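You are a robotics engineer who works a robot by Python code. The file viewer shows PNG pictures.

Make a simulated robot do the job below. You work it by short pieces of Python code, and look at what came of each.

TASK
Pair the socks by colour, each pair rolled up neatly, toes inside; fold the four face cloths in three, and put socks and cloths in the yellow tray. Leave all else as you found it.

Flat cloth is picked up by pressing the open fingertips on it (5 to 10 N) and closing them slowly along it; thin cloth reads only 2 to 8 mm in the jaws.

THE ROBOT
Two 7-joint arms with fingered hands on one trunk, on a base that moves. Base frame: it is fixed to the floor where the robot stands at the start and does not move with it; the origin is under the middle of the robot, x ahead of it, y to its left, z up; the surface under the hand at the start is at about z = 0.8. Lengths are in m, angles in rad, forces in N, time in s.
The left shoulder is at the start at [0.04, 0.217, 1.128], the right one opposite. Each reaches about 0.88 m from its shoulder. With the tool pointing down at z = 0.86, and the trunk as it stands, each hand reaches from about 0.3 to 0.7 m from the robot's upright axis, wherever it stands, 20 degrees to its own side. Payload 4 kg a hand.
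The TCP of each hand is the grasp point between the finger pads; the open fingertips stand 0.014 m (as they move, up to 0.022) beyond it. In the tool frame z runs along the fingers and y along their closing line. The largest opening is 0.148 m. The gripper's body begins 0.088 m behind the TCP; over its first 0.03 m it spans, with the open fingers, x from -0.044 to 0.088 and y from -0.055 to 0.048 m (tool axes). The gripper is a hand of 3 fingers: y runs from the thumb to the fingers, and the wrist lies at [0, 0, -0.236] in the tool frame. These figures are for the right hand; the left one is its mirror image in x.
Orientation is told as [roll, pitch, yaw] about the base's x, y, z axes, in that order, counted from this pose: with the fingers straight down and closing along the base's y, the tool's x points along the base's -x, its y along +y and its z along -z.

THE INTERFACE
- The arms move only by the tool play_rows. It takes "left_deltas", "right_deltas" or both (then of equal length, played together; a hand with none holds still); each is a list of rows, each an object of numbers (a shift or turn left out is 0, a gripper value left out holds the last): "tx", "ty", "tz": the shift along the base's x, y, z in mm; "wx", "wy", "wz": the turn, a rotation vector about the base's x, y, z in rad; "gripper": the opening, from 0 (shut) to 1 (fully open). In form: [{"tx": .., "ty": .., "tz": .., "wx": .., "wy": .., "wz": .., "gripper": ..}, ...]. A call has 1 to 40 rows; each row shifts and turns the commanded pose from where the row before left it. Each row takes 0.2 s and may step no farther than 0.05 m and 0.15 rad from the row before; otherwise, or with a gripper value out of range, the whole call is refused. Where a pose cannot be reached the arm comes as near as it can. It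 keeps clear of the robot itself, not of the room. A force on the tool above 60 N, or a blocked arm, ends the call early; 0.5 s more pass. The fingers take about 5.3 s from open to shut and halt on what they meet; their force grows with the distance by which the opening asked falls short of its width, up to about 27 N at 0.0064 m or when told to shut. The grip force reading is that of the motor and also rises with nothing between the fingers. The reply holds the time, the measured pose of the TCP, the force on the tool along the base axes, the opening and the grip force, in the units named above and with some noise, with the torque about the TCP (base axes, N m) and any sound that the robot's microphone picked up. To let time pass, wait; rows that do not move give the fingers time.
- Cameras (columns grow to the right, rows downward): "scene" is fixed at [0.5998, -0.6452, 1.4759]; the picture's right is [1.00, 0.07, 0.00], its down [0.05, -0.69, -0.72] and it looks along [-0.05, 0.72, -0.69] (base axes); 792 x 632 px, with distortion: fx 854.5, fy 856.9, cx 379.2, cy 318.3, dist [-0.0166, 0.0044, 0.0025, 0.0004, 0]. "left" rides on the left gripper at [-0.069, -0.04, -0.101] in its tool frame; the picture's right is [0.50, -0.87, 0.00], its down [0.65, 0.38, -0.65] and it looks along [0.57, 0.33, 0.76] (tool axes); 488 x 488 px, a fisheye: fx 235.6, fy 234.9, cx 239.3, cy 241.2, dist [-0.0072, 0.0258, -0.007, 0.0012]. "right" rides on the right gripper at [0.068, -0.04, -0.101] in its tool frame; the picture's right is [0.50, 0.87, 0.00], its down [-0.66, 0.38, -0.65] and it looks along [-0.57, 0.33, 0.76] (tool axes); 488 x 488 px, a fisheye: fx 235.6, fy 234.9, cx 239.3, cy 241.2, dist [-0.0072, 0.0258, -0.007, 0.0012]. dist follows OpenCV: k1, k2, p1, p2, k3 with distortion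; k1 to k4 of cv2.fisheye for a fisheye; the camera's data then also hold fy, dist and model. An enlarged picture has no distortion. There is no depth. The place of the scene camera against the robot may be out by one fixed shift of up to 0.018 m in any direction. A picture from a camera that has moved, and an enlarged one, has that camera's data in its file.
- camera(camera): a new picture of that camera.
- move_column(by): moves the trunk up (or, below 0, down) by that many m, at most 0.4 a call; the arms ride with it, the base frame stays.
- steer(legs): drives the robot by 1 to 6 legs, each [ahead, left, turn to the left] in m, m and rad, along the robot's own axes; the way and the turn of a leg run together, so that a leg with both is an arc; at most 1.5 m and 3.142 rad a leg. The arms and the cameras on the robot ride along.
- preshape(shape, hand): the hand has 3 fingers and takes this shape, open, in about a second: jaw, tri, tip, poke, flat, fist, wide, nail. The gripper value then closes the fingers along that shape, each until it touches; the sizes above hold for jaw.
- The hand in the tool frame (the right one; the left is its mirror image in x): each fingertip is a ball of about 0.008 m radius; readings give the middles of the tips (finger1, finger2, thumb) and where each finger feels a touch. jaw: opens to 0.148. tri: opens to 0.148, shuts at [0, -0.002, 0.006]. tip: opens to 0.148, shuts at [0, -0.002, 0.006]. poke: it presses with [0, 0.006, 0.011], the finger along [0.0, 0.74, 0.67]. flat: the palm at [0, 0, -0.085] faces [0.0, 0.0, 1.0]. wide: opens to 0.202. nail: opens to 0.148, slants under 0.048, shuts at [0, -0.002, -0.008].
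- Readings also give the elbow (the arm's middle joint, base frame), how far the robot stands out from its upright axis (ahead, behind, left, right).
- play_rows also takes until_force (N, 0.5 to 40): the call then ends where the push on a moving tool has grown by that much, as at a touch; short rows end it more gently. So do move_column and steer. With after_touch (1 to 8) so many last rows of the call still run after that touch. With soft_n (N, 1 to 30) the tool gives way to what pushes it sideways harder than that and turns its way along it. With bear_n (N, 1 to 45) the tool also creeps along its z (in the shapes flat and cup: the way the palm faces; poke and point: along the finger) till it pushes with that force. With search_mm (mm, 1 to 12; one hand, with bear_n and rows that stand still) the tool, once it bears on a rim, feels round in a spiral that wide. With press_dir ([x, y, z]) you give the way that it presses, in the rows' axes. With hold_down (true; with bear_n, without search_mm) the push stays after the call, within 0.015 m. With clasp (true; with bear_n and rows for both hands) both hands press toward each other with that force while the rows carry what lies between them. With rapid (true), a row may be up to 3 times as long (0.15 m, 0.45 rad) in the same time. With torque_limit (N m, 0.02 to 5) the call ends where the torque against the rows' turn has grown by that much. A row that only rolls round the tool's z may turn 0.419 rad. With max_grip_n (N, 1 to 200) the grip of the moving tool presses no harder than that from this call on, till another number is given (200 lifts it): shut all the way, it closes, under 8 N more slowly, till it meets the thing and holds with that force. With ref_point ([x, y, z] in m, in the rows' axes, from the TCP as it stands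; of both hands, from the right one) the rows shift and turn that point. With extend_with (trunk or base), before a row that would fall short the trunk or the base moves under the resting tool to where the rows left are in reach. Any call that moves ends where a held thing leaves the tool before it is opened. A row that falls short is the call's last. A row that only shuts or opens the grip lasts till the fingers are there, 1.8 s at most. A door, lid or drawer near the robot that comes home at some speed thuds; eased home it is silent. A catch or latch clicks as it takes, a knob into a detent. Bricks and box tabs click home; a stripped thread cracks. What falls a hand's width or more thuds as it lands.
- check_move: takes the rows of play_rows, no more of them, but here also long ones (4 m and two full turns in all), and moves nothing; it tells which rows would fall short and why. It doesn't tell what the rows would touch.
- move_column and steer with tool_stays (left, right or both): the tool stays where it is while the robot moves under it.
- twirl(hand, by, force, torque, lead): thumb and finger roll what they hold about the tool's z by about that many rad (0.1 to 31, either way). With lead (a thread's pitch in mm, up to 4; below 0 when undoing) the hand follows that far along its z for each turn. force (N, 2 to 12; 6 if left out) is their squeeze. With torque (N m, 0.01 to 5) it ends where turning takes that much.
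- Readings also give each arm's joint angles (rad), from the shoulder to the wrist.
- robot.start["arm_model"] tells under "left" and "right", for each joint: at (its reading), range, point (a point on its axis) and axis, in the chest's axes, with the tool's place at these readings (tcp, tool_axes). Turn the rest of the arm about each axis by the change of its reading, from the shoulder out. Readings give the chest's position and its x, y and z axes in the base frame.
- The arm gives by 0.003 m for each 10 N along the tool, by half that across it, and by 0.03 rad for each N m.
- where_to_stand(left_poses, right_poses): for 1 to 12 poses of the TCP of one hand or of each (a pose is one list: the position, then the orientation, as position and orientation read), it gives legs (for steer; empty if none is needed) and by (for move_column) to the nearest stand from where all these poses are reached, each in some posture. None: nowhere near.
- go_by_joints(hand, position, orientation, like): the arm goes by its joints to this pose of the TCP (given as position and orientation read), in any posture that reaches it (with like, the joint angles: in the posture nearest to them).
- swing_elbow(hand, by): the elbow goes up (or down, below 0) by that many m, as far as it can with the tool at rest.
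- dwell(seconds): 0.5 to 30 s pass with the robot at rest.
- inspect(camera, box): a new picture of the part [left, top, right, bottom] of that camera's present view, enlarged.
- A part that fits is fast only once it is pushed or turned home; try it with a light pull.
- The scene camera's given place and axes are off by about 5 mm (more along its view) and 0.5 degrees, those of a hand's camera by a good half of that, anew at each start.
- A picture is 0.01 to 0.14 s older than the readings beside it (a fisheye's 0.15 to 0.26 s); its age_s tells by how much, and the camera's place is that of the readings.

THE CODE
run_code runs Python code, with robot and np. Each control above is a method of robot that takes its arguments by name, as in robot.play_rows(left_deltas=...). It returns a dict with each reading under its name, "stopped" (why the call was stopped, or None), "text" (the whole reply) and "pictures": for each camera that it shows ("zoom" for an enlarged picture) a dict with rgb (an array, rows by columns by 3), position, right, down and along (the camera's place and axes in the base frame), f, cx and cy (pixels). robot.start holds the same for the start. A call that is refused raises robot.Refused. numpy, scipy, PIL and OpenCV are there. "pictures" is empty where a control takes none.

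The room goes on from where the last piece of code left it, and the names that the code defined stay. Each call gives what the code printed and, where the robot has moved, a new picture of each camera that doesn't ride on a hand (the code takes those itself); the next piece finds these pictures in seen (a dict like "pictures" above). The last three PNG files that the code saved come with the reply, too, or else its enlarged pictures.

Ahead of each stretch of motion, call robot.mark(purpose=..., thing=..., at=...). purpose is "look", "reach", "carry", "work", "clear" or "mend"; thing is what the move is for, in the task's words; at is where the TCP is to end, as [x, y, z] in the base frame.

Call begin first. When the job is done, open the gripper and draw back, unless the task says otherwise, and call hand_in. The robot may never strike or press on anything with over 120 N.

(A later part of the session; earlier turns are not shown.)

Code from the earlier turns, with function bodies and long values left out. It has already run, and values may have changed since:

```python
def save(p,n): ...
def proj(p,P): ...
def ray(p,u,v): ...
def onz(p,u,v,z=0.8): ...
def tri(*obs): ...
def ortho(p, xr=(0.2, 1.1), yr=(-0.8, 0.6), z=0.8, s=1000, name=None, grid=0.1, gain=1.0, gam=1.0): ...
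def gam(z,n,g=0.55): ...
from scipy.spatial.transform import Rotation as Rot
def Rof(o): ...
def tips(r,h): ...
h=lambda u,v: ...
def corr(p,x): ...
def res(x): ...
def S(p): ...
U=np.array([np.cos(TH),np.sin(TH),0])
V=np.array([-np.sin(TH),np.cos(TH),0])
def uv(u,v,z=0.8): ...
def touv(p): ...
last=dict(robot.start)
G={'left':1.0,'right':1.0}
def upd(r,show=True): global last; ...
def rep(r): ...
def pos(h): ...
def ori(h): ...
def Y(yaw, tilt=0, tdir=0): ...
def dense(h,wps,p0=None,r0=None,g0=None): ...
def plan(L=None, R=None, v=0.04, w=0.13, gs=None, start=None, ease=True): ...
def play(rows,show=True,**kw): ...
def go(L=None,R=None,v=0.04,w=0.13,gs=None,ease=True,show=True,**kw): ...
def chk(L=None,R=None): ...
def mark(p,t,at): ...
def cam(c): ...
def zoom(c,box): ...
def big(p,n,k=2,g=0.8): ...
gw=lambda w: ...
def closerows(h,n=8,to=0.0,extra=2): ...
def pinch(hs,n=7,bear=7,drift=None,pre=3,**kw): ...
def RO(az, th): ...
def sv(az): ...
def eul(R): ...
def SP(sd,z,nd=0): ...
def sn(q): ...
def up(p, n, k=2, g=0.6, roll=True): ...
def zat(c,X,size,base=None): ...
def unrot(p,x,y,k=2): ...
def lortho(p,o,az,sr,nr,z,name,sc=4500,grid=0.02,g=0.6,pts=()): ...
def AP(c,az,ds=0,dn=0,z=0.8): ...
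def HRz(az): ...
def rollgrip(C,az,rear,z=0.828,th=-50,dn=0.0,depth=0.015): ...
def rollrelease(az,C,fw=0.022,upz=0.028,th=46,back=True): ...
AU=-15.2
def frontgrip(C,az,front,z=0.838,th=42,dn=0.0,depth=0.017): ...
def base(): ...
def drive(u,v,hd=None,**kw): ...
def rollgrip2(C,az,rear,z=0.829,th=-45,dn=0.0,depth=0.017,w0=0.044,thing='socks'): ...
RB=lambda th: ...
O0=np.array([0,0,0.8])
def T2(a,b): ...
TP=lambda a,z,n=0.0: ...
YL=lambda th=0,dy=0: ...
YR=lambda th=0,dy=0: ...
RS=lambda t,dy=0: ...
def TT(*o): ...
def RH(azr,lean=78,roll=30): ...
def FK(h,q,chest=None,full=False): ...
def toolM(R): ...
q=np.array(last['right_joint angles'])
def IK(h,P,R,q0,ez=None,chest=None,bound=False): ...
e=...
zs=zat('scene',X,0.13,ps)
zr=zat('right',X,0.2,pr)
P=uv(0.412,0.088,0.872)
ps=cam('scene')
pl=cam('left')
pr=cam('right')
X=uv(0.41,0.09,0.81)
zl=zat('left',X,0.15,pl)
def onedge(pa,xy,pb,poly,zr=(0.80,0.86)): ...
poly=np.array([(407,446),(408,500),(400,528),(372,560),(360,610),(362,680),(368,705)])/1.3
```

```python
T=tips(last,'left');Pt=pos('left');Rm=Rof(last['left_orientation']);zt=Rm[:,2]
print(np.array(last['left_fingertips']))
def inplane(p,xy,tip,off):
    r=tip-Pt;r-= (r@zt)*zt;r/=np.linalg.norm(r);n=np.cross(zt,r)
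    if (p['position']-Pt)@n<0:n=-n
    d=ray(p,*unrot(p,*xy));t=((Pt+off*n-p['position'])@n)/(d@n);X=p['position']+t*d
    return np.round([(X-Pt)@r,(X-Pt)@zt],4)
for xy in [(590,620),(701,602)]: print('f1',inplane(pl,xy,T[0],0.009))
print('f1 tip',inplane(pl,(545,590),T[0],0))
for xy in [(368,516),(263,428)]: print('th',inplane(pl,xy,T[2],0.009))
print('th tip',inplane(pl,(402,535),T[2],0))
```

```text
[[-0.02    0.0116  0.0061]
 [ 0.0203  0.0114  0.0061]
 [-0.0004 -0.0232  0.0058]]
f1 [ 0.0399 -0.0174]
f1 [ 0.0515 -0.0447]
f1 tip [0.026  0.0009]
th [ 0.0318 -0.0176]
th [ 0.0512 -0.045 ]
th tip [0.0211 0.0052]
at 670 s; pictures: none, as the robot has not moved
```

```python
f1=np.array(last['left_fingertips'][0])
R1=Y(104.8,26,AU+150)
def at_tip(X,R,f): return np.asarray(X)-R.apply(f)*np.array([1,1,1]) if False else np.asarray(X)-toolM(R)@f
print(toolM(ori('left')).round(3)-Rof(last['left_orientation']).round(3))
P1=at_tip(uv(0.4055,0.095,0.819),R1,f1)
print(touv(P1))
mark('mend','pink face cloth',P1)
go(L=[(P1+[0,0,0.012],R1,None),(P1,R1,None)],v=0.02)
r=play({'left_deltas':[dict(tz=-2.5)]*5},until_force=3)
print([touv(t).round(4) for t in tips(last,'left')]); print(r['text'][-600:])
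pl=cam('left');zl=zat('left',uv(0.41,0.09,0.81),0.13,pl);up(zl,'a.png')
```

```text
[[0. 0. 0.]
 [0. 0. 0.]
 [0. 0. 0.]]
[0.4212 0.086  0.8346]
t=670.9 stop=None
 l p=[0.4294, -0.027, 0.835] o=[-0.24, 0.39, 1.78] F=[0.1, 1.0, 1.1] w=0.0314 gf=0.1
 r p=[0.4165, -0.2156, 0.8344] o=[0.66, 0.16, 1.1] F=[-0.7, 0.3, -1.1] w=0.0151 gf=27.0 | left joints allow a turn about the tool's z of: [5.76, -1.396]
t=672.6 stop=stopped in row 5 (left hand): the force on the tool changed by as much as was asked; the commanded pose now lies on the row's line, as far along as the tool got
 l p=[0.4291, -0.027, 0.8265] o=[-0.24, 0.39, 1.78] F=[-0.5, 0.7, 3.1] w=0.0288 gf=0.1
 r p=[0.4165, -0.2156, 0.8343] o=[0.66, 0.16, 1.1] F=[-0.9, 0.6, -1.2] w=0.0151 gf=27.2 | left joints allow a turn about the tool's z of: [5.76, -1.396] ; stopped in row 5 (left hand): the force on the tool changed by as much as was asked; the commanded pose now lies on the row's line, as far along as the tool got
[array([0.4067, 0.0953, 0.8104]), array([0.4227, 0.0624, 0.8262]), array([0.4423, 0.0977, 0.8263])]
0.0026]]
right_joint angles: [1.475, 0.257, -1.763, 1.07, -1.878, 2.267, 0.269]
right_elbow: [0.31, -0.372, 1.085]
left joints allow a turn about the tool's z of: [5.76, -1.396]
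trunk travel left (down, up): [-0.296, 0.21]
robot x, y, heading: [-0.0048, 0.0014, -0.259]
stands out: [0.67, 0.28, 0.48, 0.36]
chest position: [0.0016, 0.0008, 1.1248]
chest axes: [[0.9667, -0.2559, -0.0048], [0.2559, 0.9667, -0.0003], [0.0047, -0.0009, 1.0]]
stopped in row 5 (left hand): the force on the tool changed by as much as was asked; the commanded pose now lies on the row's line, as far along as the tool got
at 673 s; pictures: scene, a.png
```

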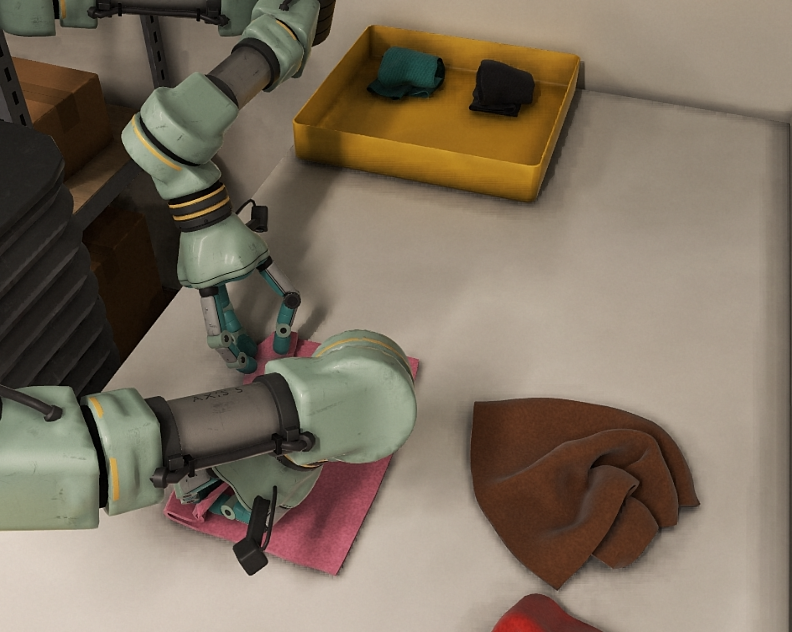

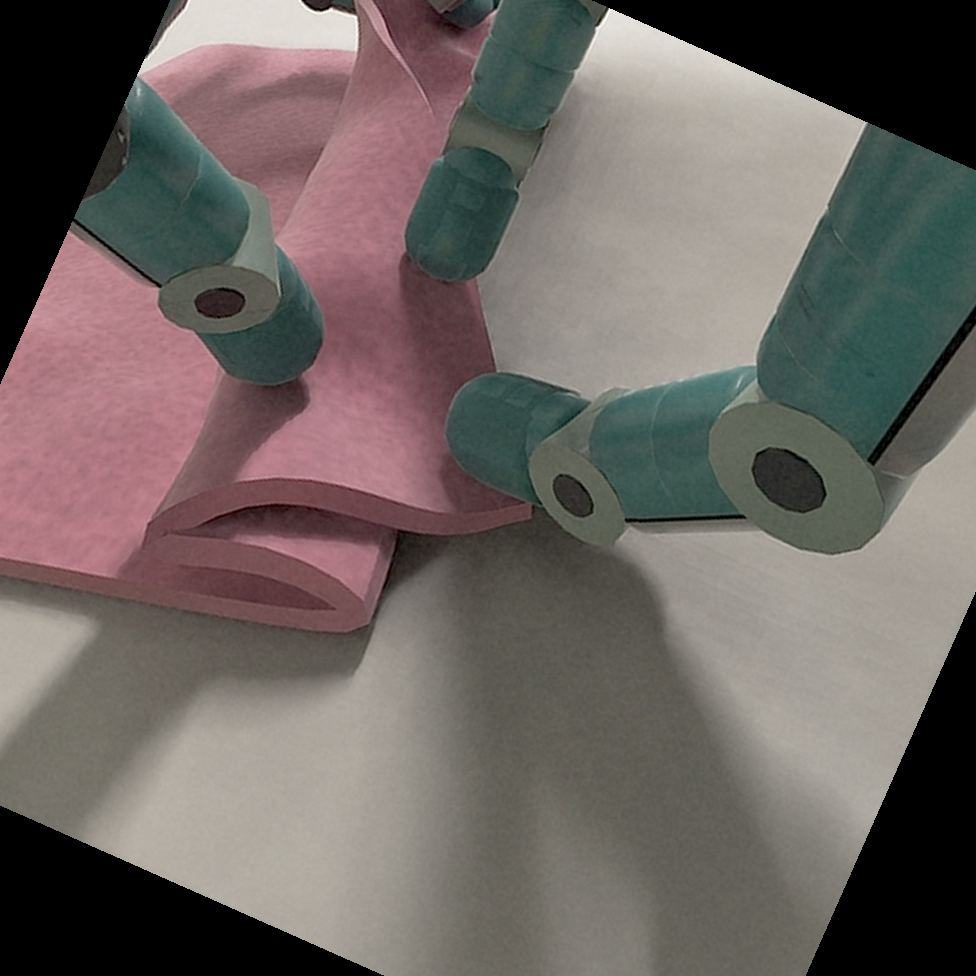

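```python
f1=np.array(last['left_fingertips'][0]); T0=touv(tips(last,'left')[0]); z0=T0[2]-0.0004
R1=ori('left');R3=YL(-3,-8)
R2=Rot.from_rotvec((R3*R1.inv()).as_rotvec()*0.5)*R1
Lw=[(at_tip(uv(T0[0]-0.025,T0[1]+0.005,z0),R1,f1),R1,None),(at_tip(uv(T0[0]-0.045,T0[1]+0.011,z0),R1,f1),R1,None),(at_tip(uv(T0[0]-0.055,T0[1]+0.014,z0),R2,f1),R2,None),(at_tip(uv(T0[0]-0.06,T0[1]+0.015,z0),R3,f1),R3,None)]
Rw=[(uv(0.435,-0.099,0.862),YR(28,15),None),(uv(0.405,-0.099,0.872),YR(16,15),None),(uv(0.385,-0.099,0.868),YR(6,15),None),(uv(0.37,-0.099,0.858),YR(-3,15),None)]
mark('mend','pink face cloth',Lw[-1][0])
go(L=Lw,R=Rw,v=0.012,w=0.08)
print([touv(t).round(4) for t in tips(last,'left')])
pl=cam('left');zl=zat('left',uv(0.37,0.10,0.81),0.15,pl);up(zl,'a.png');up(pl,'b.png')
```

```text
t=675.1 stop=None
 l p=[0.3953, -0.0251, 0.8082] o=[-0.27, 0.39, 1.77] F=[9.7, 1.6, 33.9] w=0.0293 gf=2.0
 r p=[0.3997, -0.2119, 0.8578] o=[0.51, 0.12, 1.08] F=[0.0, 0.7, -0.9] w=0.0151 gf=26.9 | left_touch: [[-0.0249, 0.0093, -0.0042], [0.006, 0.0065, 0.0099], -] ; left hand out of reach, approached as far as the arm can: row 5 (row 5: joint 5 at its end (1 is at the shoulder); short by 0.006 m and 0.0 rad) ; left joints allow a turn about the tool's z of: [5.411, -0.873] ; right joints allow a turn about the tool's z of: [2.793, -3.491]
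[array([0.3885, 0.0857, 0.809 ]), array([0.3901, 0.0684, 0.8105]), array([0.4128, 0.0937, 0.8095])]
at 675 s; pictures: scene, a.png, b.png
```

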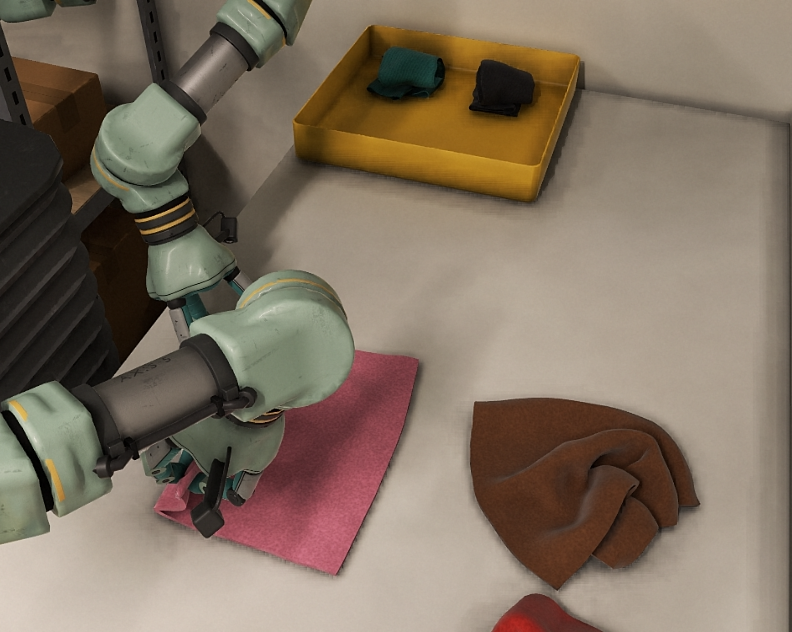

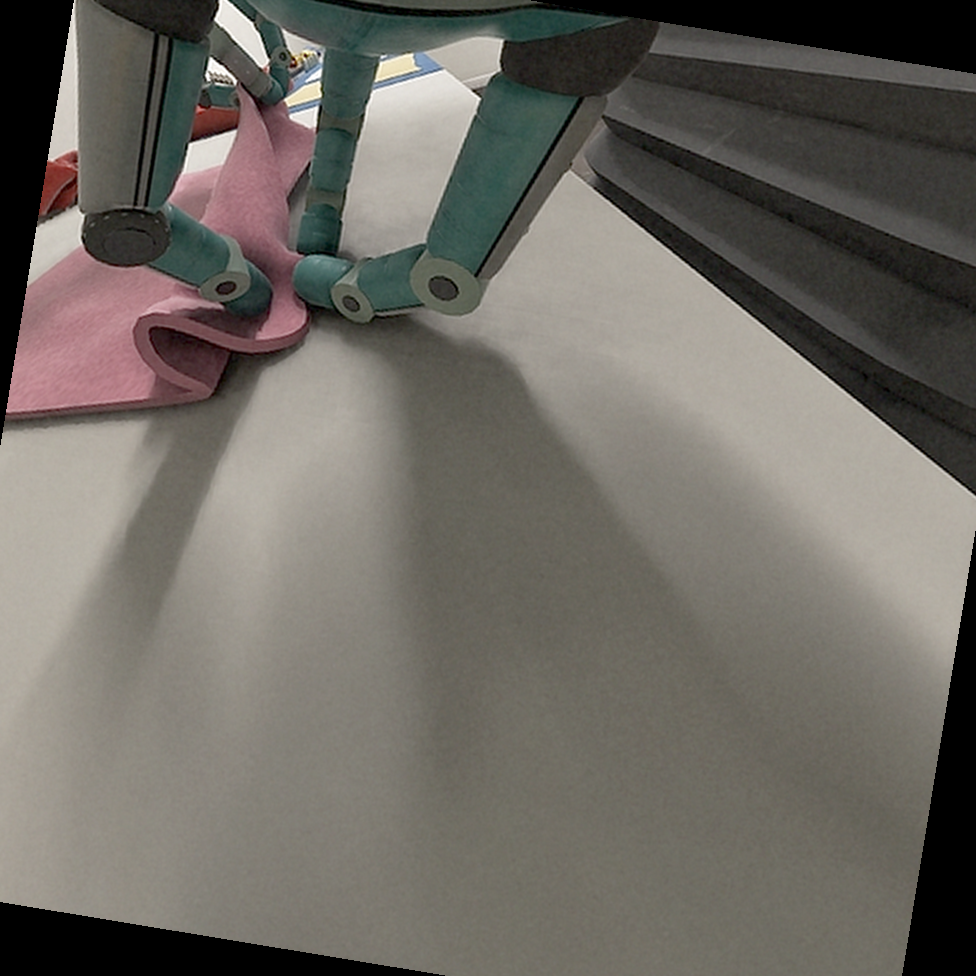

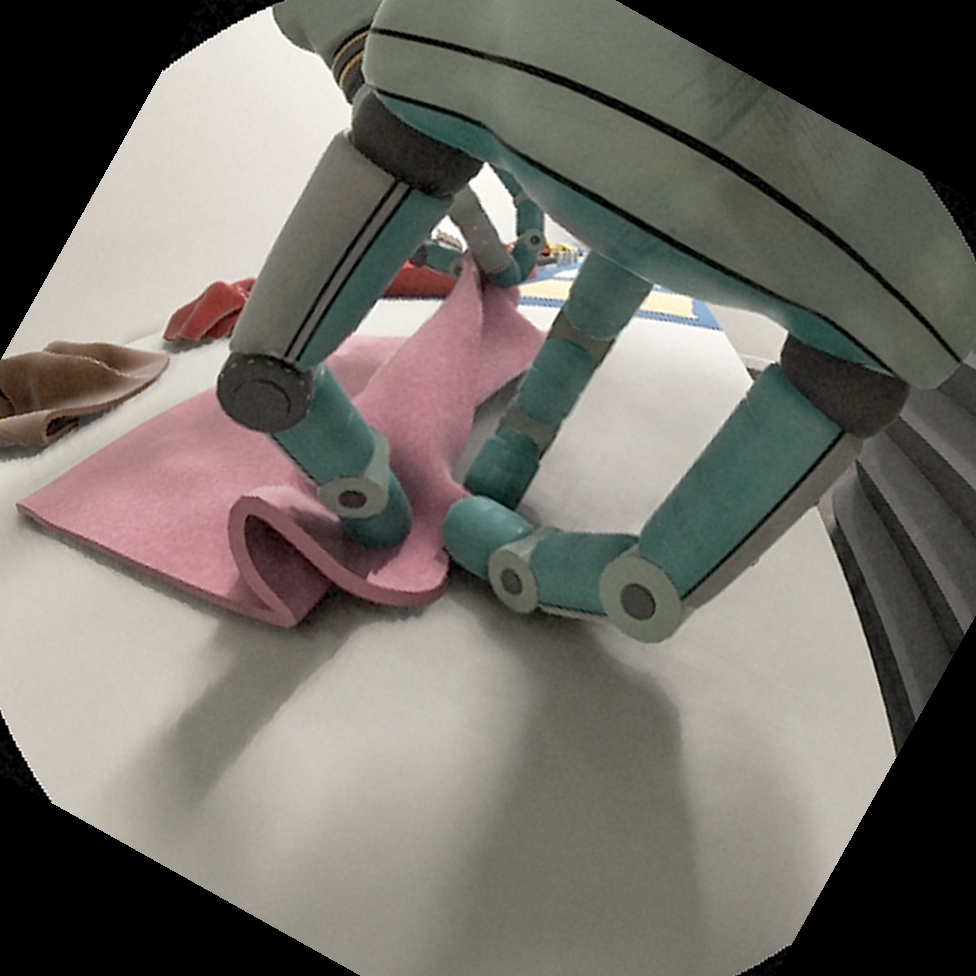

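```python
print(last['text'])
am=robot.start['arm_model']['left'];print(am if not isinstance(am,dict) else {k:v for k,v in am.items()})
```

```text
time_s: 675.1
left_position: [0.3953, -0.0251, 0.8082]
left_orientation: [-0.272, 0.394, 1.772]
left_force: [9.7, 1.6, 33.9]
left_moment: [0.23, -0.46, -0.24]
left_grip_width: 0.0293
left_gripper_force: 2.0
left_shape: jaw
left_fingertips: [[-0.0047, -0.0039, -0.0018], [0.0108, 0.0035, 0.0011], [-0.001, -0.028, 0.0059]]
left_touch: [[-0.0249, 0.0093, -0.0042], [0.006, 0.0065, 0.0099], -]
left_joint angles: [1.714, 0.45, -2.227, 2.438, -2.875, 1.356, 2.405]
left_elbow: [0.453, 0.248, 1.157]
left hand out of reach, approached as far as the arm can: row 5 (row 5: joint 5 at its end (1 is at the shoulder); short by 0.006 m and 0.0 rad)
right_position: [0.3997, -0.2119, 0.8578]
right_orientation: [0.51, 0.124, 1.08]
right_force: [0.0, 0.7, -0.9]
right_moment: [-0.09, 0.06, 0.05]
right_grip_width: 0.0151
right_gripper_force: 26.9
right_shape: jaw
right_fingertips: [[0.0055, 0.0049, 0.0001], [-0.0034, 0.0041, 0.0014], [0.0009, -0.0107, 0.0026]]
right_joint angles: [1.491, 0.38, -1.639, 1.396, -1.925, 2.147, 0.552]
right_elbow: [0.289, -0.411, 1.096]
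left joints allow a turn about the tool's z of: [5.411, -0.873]
right joints allow a turn about the tool's z of: [2.793, -3.491]
trunk travel left (down, up): [-0.296, 0.21]
robot x, y, heading: [-0.0048, 0.0014, -0.259]
stands out: [0.62, 0.28, 0.43, 0.39]
chest position: [0.0002, 0.001, 1.1258]
chest axes: [[0.9667, -0.2558, -0.0034], [0.2558, 0.9667, -0.0001], [0.0033, -0.0008, 1.0]]
{'at': [1.86611, 0.65747, -1.72159, 1.40866, -2.01359, 2.00556, -1.49348], 'range': [[-1.15192, 2.96706], [-0.40143, 2.56563], [-2.56563, 2.56563], [0.03491, 2.51327], [-2.86234, 2.86234], [-2.86234, 2.86234], [-3.00197, 3.00197]], 'point': [[0.0346, 0.1462, 0.001], [0.0346, 0.2163, 0.001], [0.1174, 0.2833, 0.0267], [0.3294, 0.416, 0.0876], [0.4142, 0.378, 0.1008], [0.5531, 0.2508, 0.1145], [0.5536, 0.2508, 0.0595]], 'axis': [[0.0, -1.0, -0.0002], [-0.2957, -0.0002, 0.9553], [-0.7561, -0.6111, -0.2342], [0.2046, 0.1191, -0.9716], [-0.7355, 0.6737, -0.0723], [0.0616, 0.8634, 0.5007], [-0.009, 0.0001, 1.0]], 'slides': [False, False, False, False, False, False, False], 'tcp': [0.5553, 0.2507, -0.1212], 'tool_axes': [[-1.0, -0.001, -0.009], [-0.001, 1.0, -0.0001], [0.009, -0.0001, -1.0]]}
at 675 s; pictures: none, as the robot has not moved
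```

```python
Tt=tips(last,'left')[2];ft=np.array([-0.0004,-0.0232,0.0058])
R3=YL(-10,-3)
P=at_tip(Tt+[0,0,0.011],R3,ft);print(touv(P),touv(pos('left')))
mark('mend','pink face cloth',P)
go(L=[(P,R3,None)],v=0.01,w=0.08)
print([touv(t).round(4) for t in tips(last,'left')],last['left_joint angles'],last.get('left_touch'))
pl=cam('left');zl=zat('left',uv(0.40,0.10,0.81),0.13,pl);up(zl,'a.png');up(pl,'b.png')
```

```text
[0.4164 0.1    0.8256] [0.3881 0.0794 0.8082]
t=676.7 stop=None
 l p=[0.4213, -0.0128, 0.8151] o=[-0.12, 0.08, 1.78] F=[-4.0, -3.6, 5.9] w=0.0276 gf=0.8
 r p=[0.4004, -0.212, 0.8574] o=[0.51, 0.12, 1.08] F=[0.1, 1.2, -0.7] w=0.0151 gf=26.9 | left_touch: [[-0.0076, 0.0113, 0.0133], [0.0144, 0.0149, 0.0133], -] ; left joints allow a turn about the tool's z of: [5.236, -1.745]
[array([0.3973, 0.104 , 0.8092]), array([0.4083, 0.077 , 0.8092]), array([0.4288, 0.1076, 0.813 ])] [1.817, 0.407, -2.162, 2.162, -2.169, 1.237, 1.929] [[-0.0076, 0.0113, 0.0133], [0.0144, 0.0149, 0.0133], None]
at 677 s; pictures: scene, a.png, b.png
```

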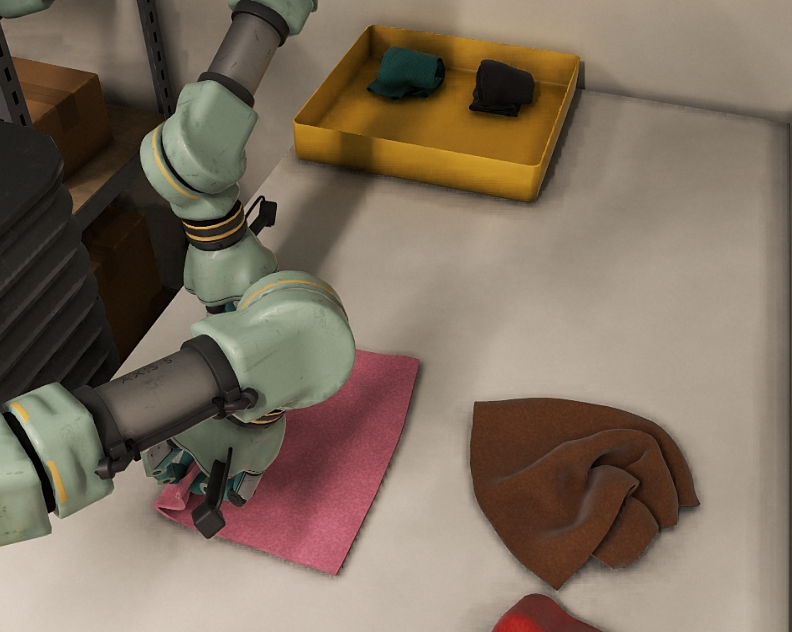

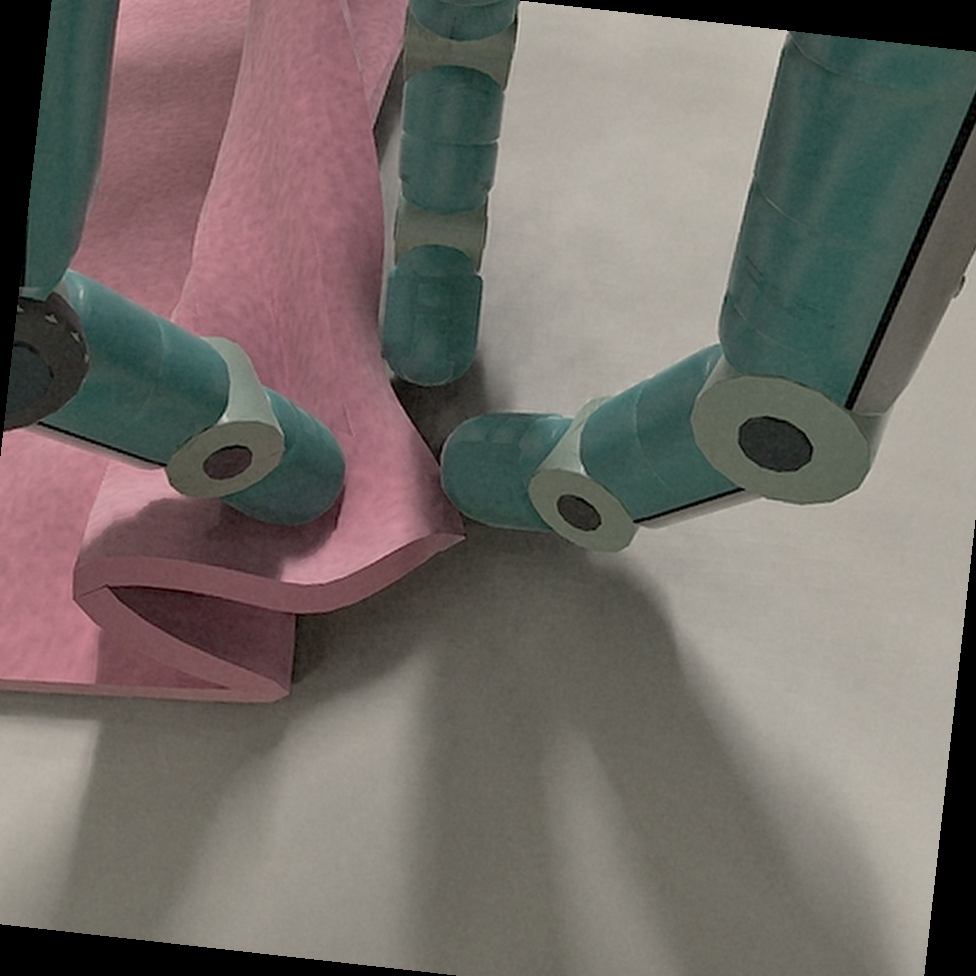

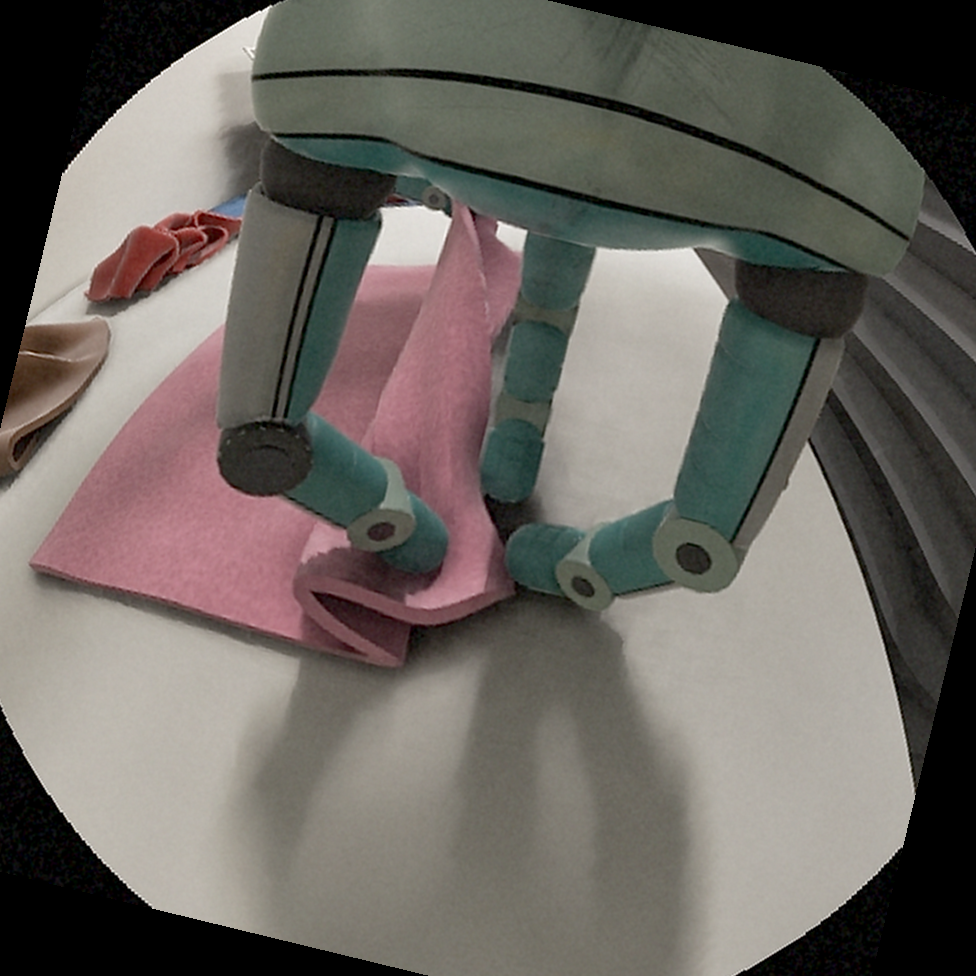

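```python
mark('mend','pink face cloth',pos('left'))
ax=V*np.radians(2.0)
rows=[dict(wx=float(ax[0]),wy=float(ax[1]))]*2+[dict(gripper=float(g),tx=float(-U[0]*0.9),ty=float(-U[1]*0.9)) for g in np.linspace(G['left'],0,8)[1:]]+[{}]*2
play({'left_deltas':rows},bear_n=5)
print([touv(t).round(4) for t in tips(last,'left')],last['left_joint angles'],last.get('left_touch'))
pl=cam('left');zl=zat('left',pos('left'),0.11,pl);up(zl,'a.png')
```

```text
t=679.7 stop=None
 l p=[0.4182, -0.0107, 0.8136] o=[-0.07, 0.04, 1.79] F=[3.0, -1.6, 5.4] w=0.0183 gf=27.1
 r p=[0.4003, -0.2115, 0.8572] o=[0.51, 0.13, 1.08] F=[0.0, 1.7, -0.8] w=0.0151 gf=27.4 | left joints allow a turn about the tool's z of: [5.061, -1.92]
[array([0.403 , 0.1013, 0.8128]), array([0.4054, 0.0921, 0.8117]), array([0.4174, 0.1055, 0.8122])] [1.81, 0.405, -2.15, 2.119, -2.068, 1.239, 1.845] [[-0.0076, 0.0113, 0.0133], [0.0144, 0.0149, 0.0133], None]
at 680 s; pictures: scene, a.png
```

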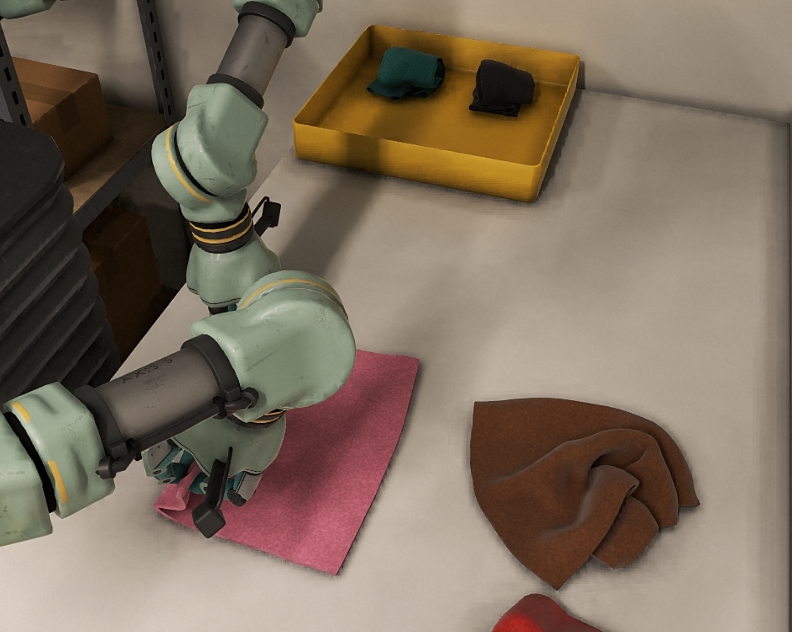

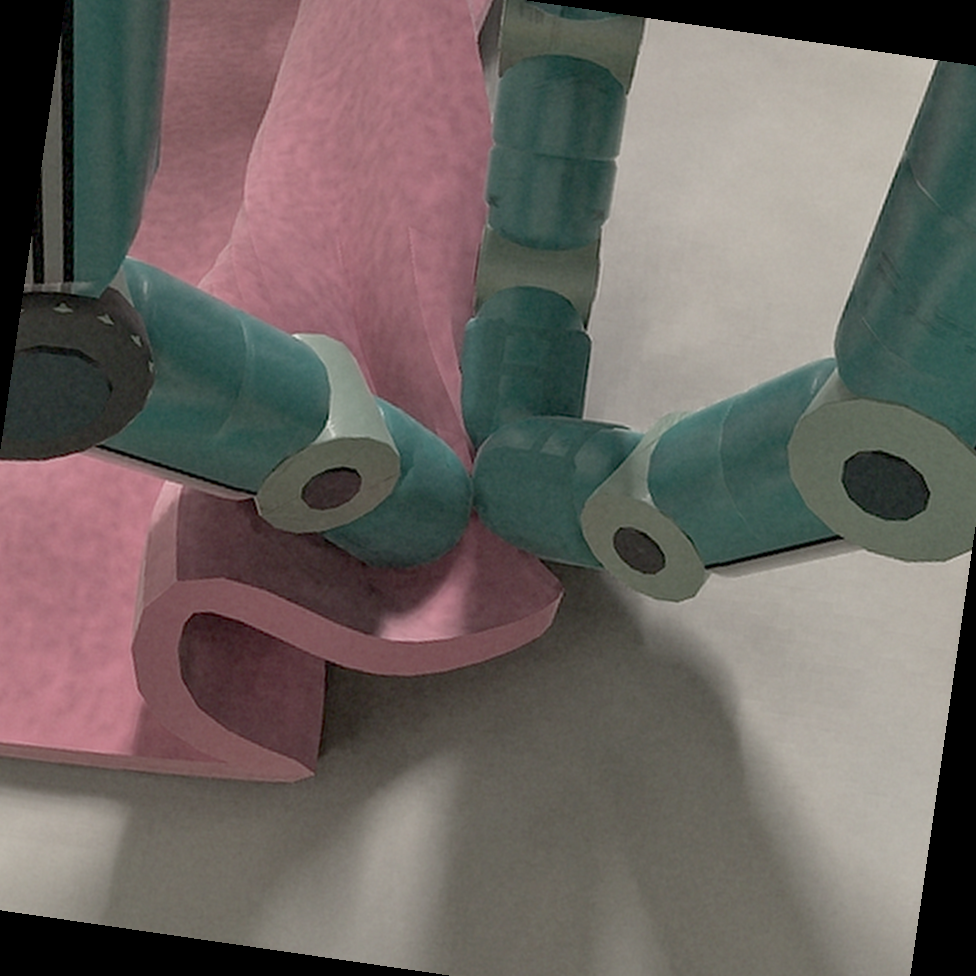

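```python
p0=touv(pos('left'))
Lw=[(uv(p0[0]-0.028,p0[1]+0.004,p0[2]),None,None),(uv(p0[0]-0.056,p0[1]+0.009,p0[2]),None,None)]
Rw=[(uv(0.408,-0.099,0.866),YR(15,15),None),(uv(0.375,-0.099,0.852),YR(0,15),None)]
r=chk(Lw,Rw)
def qpath(h,wps,n=6):
    q=np.array(last[h+'_joint angles']);out=[]
    return q
```

```text
every row is in reach
left fingertips at the last pose, as now bent (base frame): [[0.362, 0.017, 0.811], [0.363, 0.007, 0.81], [0.378, 0.016, 0.81]]
right fingertips at the last pose, as now bent (base frame): [[0.329, -0.197, 0.851], [0.334, -0.188, 0.851], [0.345, -0.199, 0.849]]
at 680 s; pictures: scene
```

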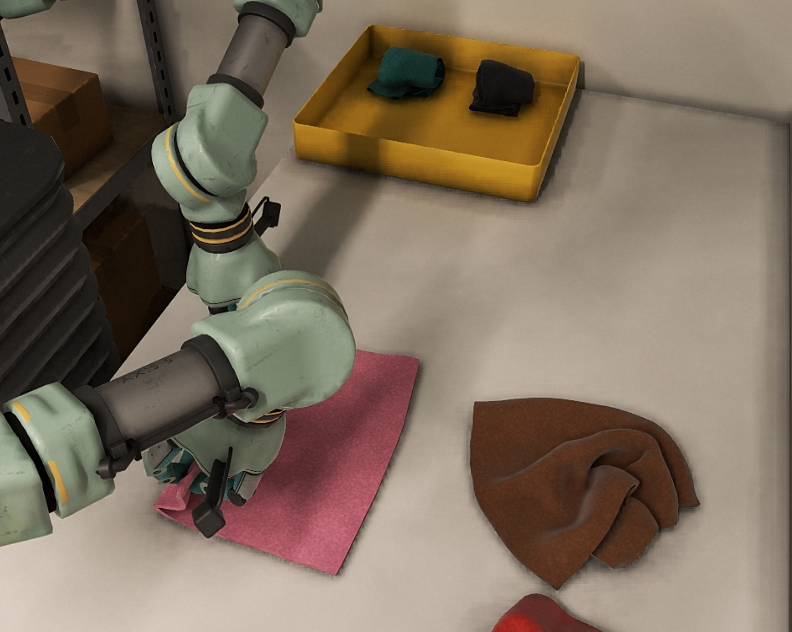

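```python
q,e,_=IK('left',Lw[-1][0],ori('left'),np.array(last['left_joint angles']),ez=last['left_elbow'][2]);print(q.round(2),e)
assert q[4]>-2.7 and q[3]<2.42
mark('mend','pink face cloth',Lw[-1][0])
go(L=Lw,R=Rw,v=0.012,w=0.08,until_force=14)
print([touv(t).round(4) for t in tips(last,'left')],last['left_joint angles'])
pl=cam('left');zl=zat('left',pos('left'),0.14,pl);up(zl,'a.png');up(pl,'b.png')
```

```text
Traceback (most recent call last):
  File "code172", line 1, in <module>
    q,e,_=IK('left',Lw[-1][0],ori('left'),np.array(last['left_joint angles']),ez=last['left_elbow'][2]);print(q.round(2),e)
          ~~^^^^^^^^^^^^^^^^^^^^^^^^^^^^^^^^^^^^^^^^^^^^^^^^^^^^^^^^^^^^^^^^^^^^^^^^^^^^^^^^^^^^^^^^^^^
  File "code142", line 26, in IK
    r=least_squares(f,np.clip(q0,rg[:,0]+1e-3,rg[:,1]-1e-3),bounds=(rg[:,0],rg[:,1]) if bound else (-np.inf,np.inf))
  File "code142", line 22, in f
    e=[*(p-P)*10,*Rot.from_matrix(a@M.T).as_rotvec()*2,*(q-q0)*0.01]
                  ~~~~~~~~~~~~~~~^^^^^^^
ValueError: Expected `matrix` to have shape (3, 3) or (N, 3, 3), got (3,)
at 680 s; pictures: none, as the robot has not moved
```

```python
import types
used=set()
def names(c):
    s=set(c.co_names)
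    for k in c.co_consts:
        if isinstance(k,types.CodeType): s|=names(k)
    return s
g=dict(globals())
for k,fn in g.items():
    if isinstance(fn,types.FunctionType) and fn.__code__.co_filename.startswith('code'):
        for n in names(fn.__code__):
            if n in g and not isinstance(g[n],(types.FunctionType,types.ModuleType,type)): used.add((n,k))
from collections import defaultdict
dd=defaultdict(list)
for n,k in used: dd[n].append(k)
for n in sorted(dd): print(n,dd[n][:8],str(g[n])[:60].replace('\n',' '))
```

```text
AM ['FK', 'IK'] {'left': {'at': [1.86611, 0.65747, -1.72159, 1.40866, -2.013
AU ['YL', 'YR', 'RH'] -15.2
AV ['RS', 'RB'] 74.8
G ['dense', 'play', 'closerows'] {'left': 0.0, 'right': 0.0}
Pt ['inplane'] [ 0.4197 -0.023   0.8718]
R0 ['Rof'] [[-1.  0.  0.]  [ 0.  1.  0.]  [ 0.  0. -1.]]
SC ['S'] [ 0.00552823 -0.01304948  0.00405409 -0.0019191   0.01028204
T ['tips', 'FK', 'IK'] [[ 0.40543452 -0.00715319  0.86097665]  [ 0.41521448 -0.0459
T0 ['toolM'] [0.4067 0.0953 0.8104]
TH ['drive'] -0.26529004630313807
U ['uv', 'touv'] [ 0.96501649 -0.26218918  0.        ]
V ['touv', 'uv'] [0.26218918 0.96501649 0.        ]
Z ['uv'] [0. 0. 1.]
last ['upd', 'FK', 'qpath', 'pos', 'base', 'drive', 'ori', 'f'] {'stopped': None, 'text': "time_s: 679.7\nleft_position: [0.
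n_ ['SP', 'sn'] [-0.51503807  0.8571673   0.        ]
obs ['res'] [({'position': array([ 0.5998, -0.6452,  1.4759]), 'right': 
robot ['chk', 'drive', 'mark', 'play', 'cam', 'zoom'] <__main__.Robot object at 0x7f02e5db4980>
s ['SP', 'sn'] [0.8571673  0.51503807 0.        ]
t0 ['SP', 'sn'] [ 0.218 -0.352  0.8  ]
t2 ['TP'] [ 0.495 -0.03   0.8  ]
zl ['T2'] {'position': array([0.4331, 0.0666, 0.9154]), 'right': array
zs ['T2'] {'position': array([ 0.60532823, -0.65824948,  1.47995409]),
zt ['inplane'] [ 0.23421681 -0.06665785 -0.9698965 ]
at 680 s; pictures: none, as the robot has not moved
```

```python
def toolM(R): return R.as_matrix()@np.diag([-1.,1.,-1.])
T0=np.diag([-1.,1.,-1.])
def at_tip(X,R,f): return np.asarray(X)-toolM(R)@np.asarray(f)
def jq(h): return np.array(last[h+'_joint angles'])
q,e,_=IK('left',Lw[-1][0],ori('left'),jq('left'),ez=last['left_elbow'][2]);print(q.round(2),e)
assert q[4]>-2.7 and q[3]<2.42
mark('mend','pink face cloth',Lw[-1][0])
go(L=Lw,R=Rw,v=0.012,w=0.08,until_force=14)
print([touv(t).round(4) for t in tips(last,'left')],last['left_joint angles'])
pl=cam('left');zl=zat('left',pos('left'),0.14,pl);up(zl,'a.png');up(pl,'b.png')
```

```text
[ 1.81  0.42 -2.18  2.31 -2.19  1.26  2.04] 1.8821505993329841e-06
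t=683.2 stop=None
 l p=[0.3661, 0.011, 0.8136] o=[-0.07, 0.04, 1.78] F=[2.8, -5.7, 4.5] w=0.0182 gf=27.3
 r p=[0.336, -0.1939, 0.8521] o=[-0.0, -0.0, 1.04] F=[1.7, 2.2, -0.9] w=0.0151 gf=26.8 | left joints allow a turn about the tool's z of: [5.411, -1.745] ; right joints allow a turn about the tool's z of: [2.094, -4.538]
[array([0.3471, 0.1086, 0.8128]), array([0.3491, 0.0985, 0.8113]), array([0.3615, 0.1127, 0.8121])] [1.798, 0.426, -2.15, 2.323, -2.21, 1.297, 2.035]
at 683 s; pictures: scene, a.png, b.png
```

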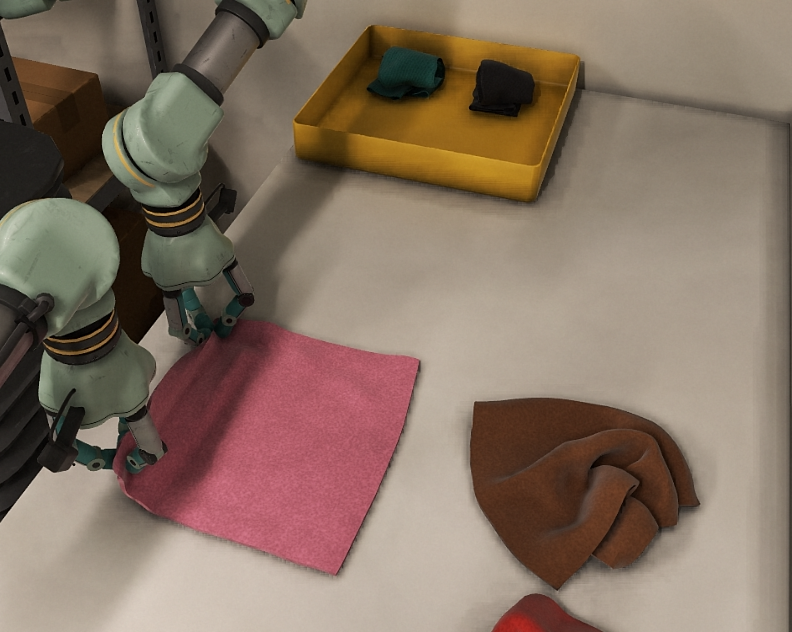

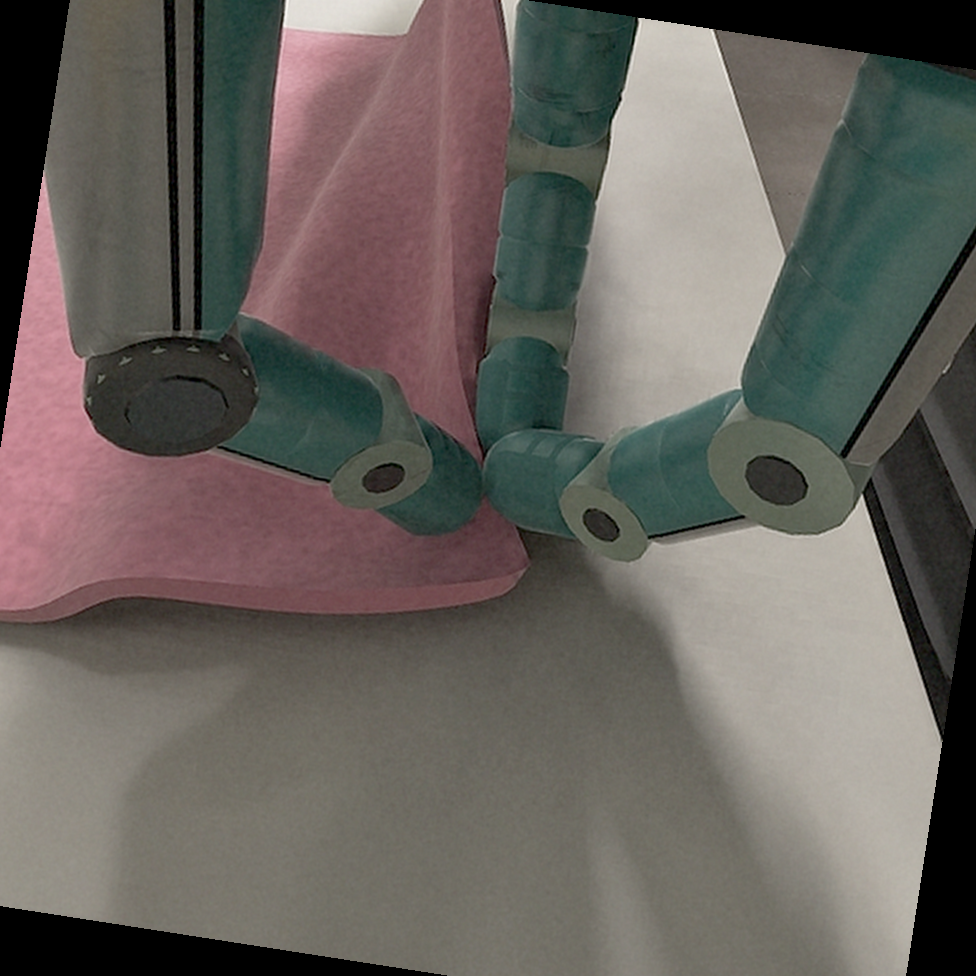

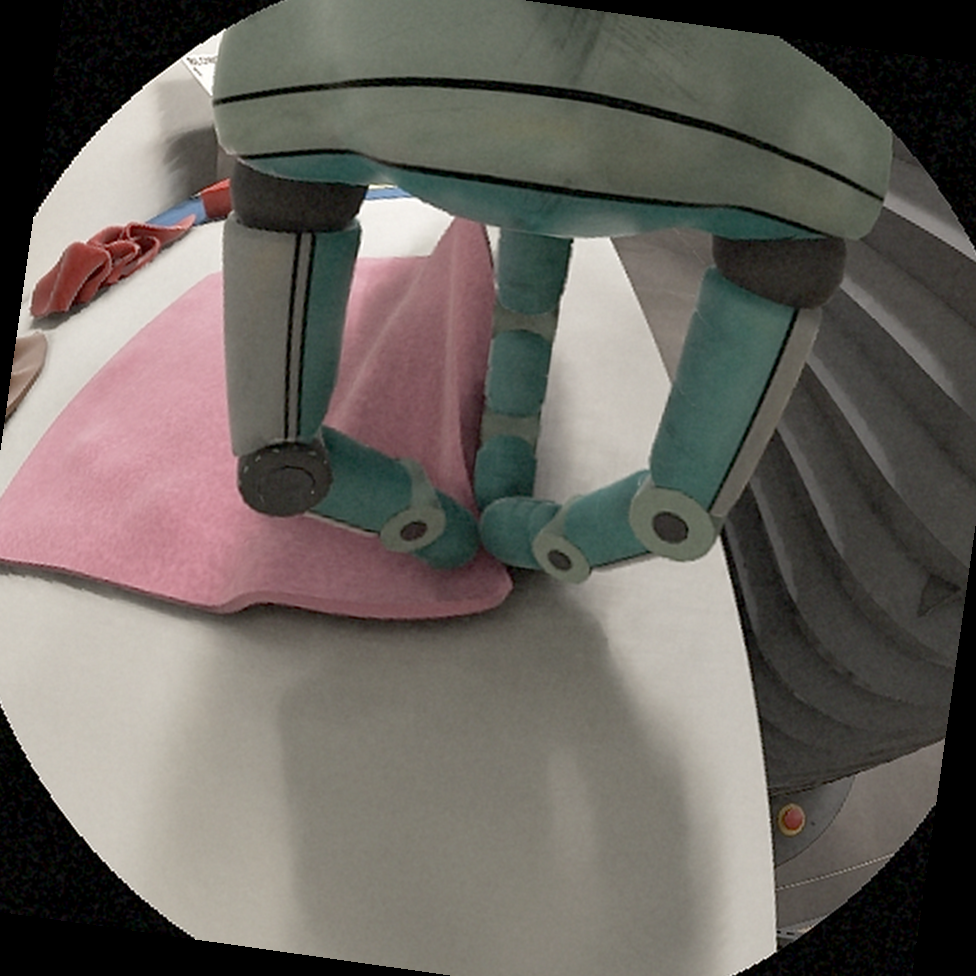

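```python
for xy in [(527,568),(400,598),(150,582),(30,608),(470,400),(500,500)]:
    print(xy,touv(np.r_[onz(zl,*unrot(zl,*xy),0.806)[:2],0.806]).round(4))
pr=cam('right');zr=zat('right',pos('right'),0.12,pr);up(zr,'a.png');up(pr,'b.png')
ps=cam('scene');lortho(ps,O0,AU,(0.28,0.64),(-0.17,0.19),0.804,'c.png',sc=2500);
```

```text
(527, 568) [0.3433 0.1234 0.806 ]
(400, 598) [0.3646 0.131  0.806 ]
(150, 582) [0.408  0.1315 0.806 ]
(30, 608) [0.4257 0.1378 0.806 ]
(470, 400) [0.3577 0.0837 0.806 ]
(500, 500) [0.3492 0.1092 0.806 ]
at 683 s; pictures: a.png, b.png, c.png
```

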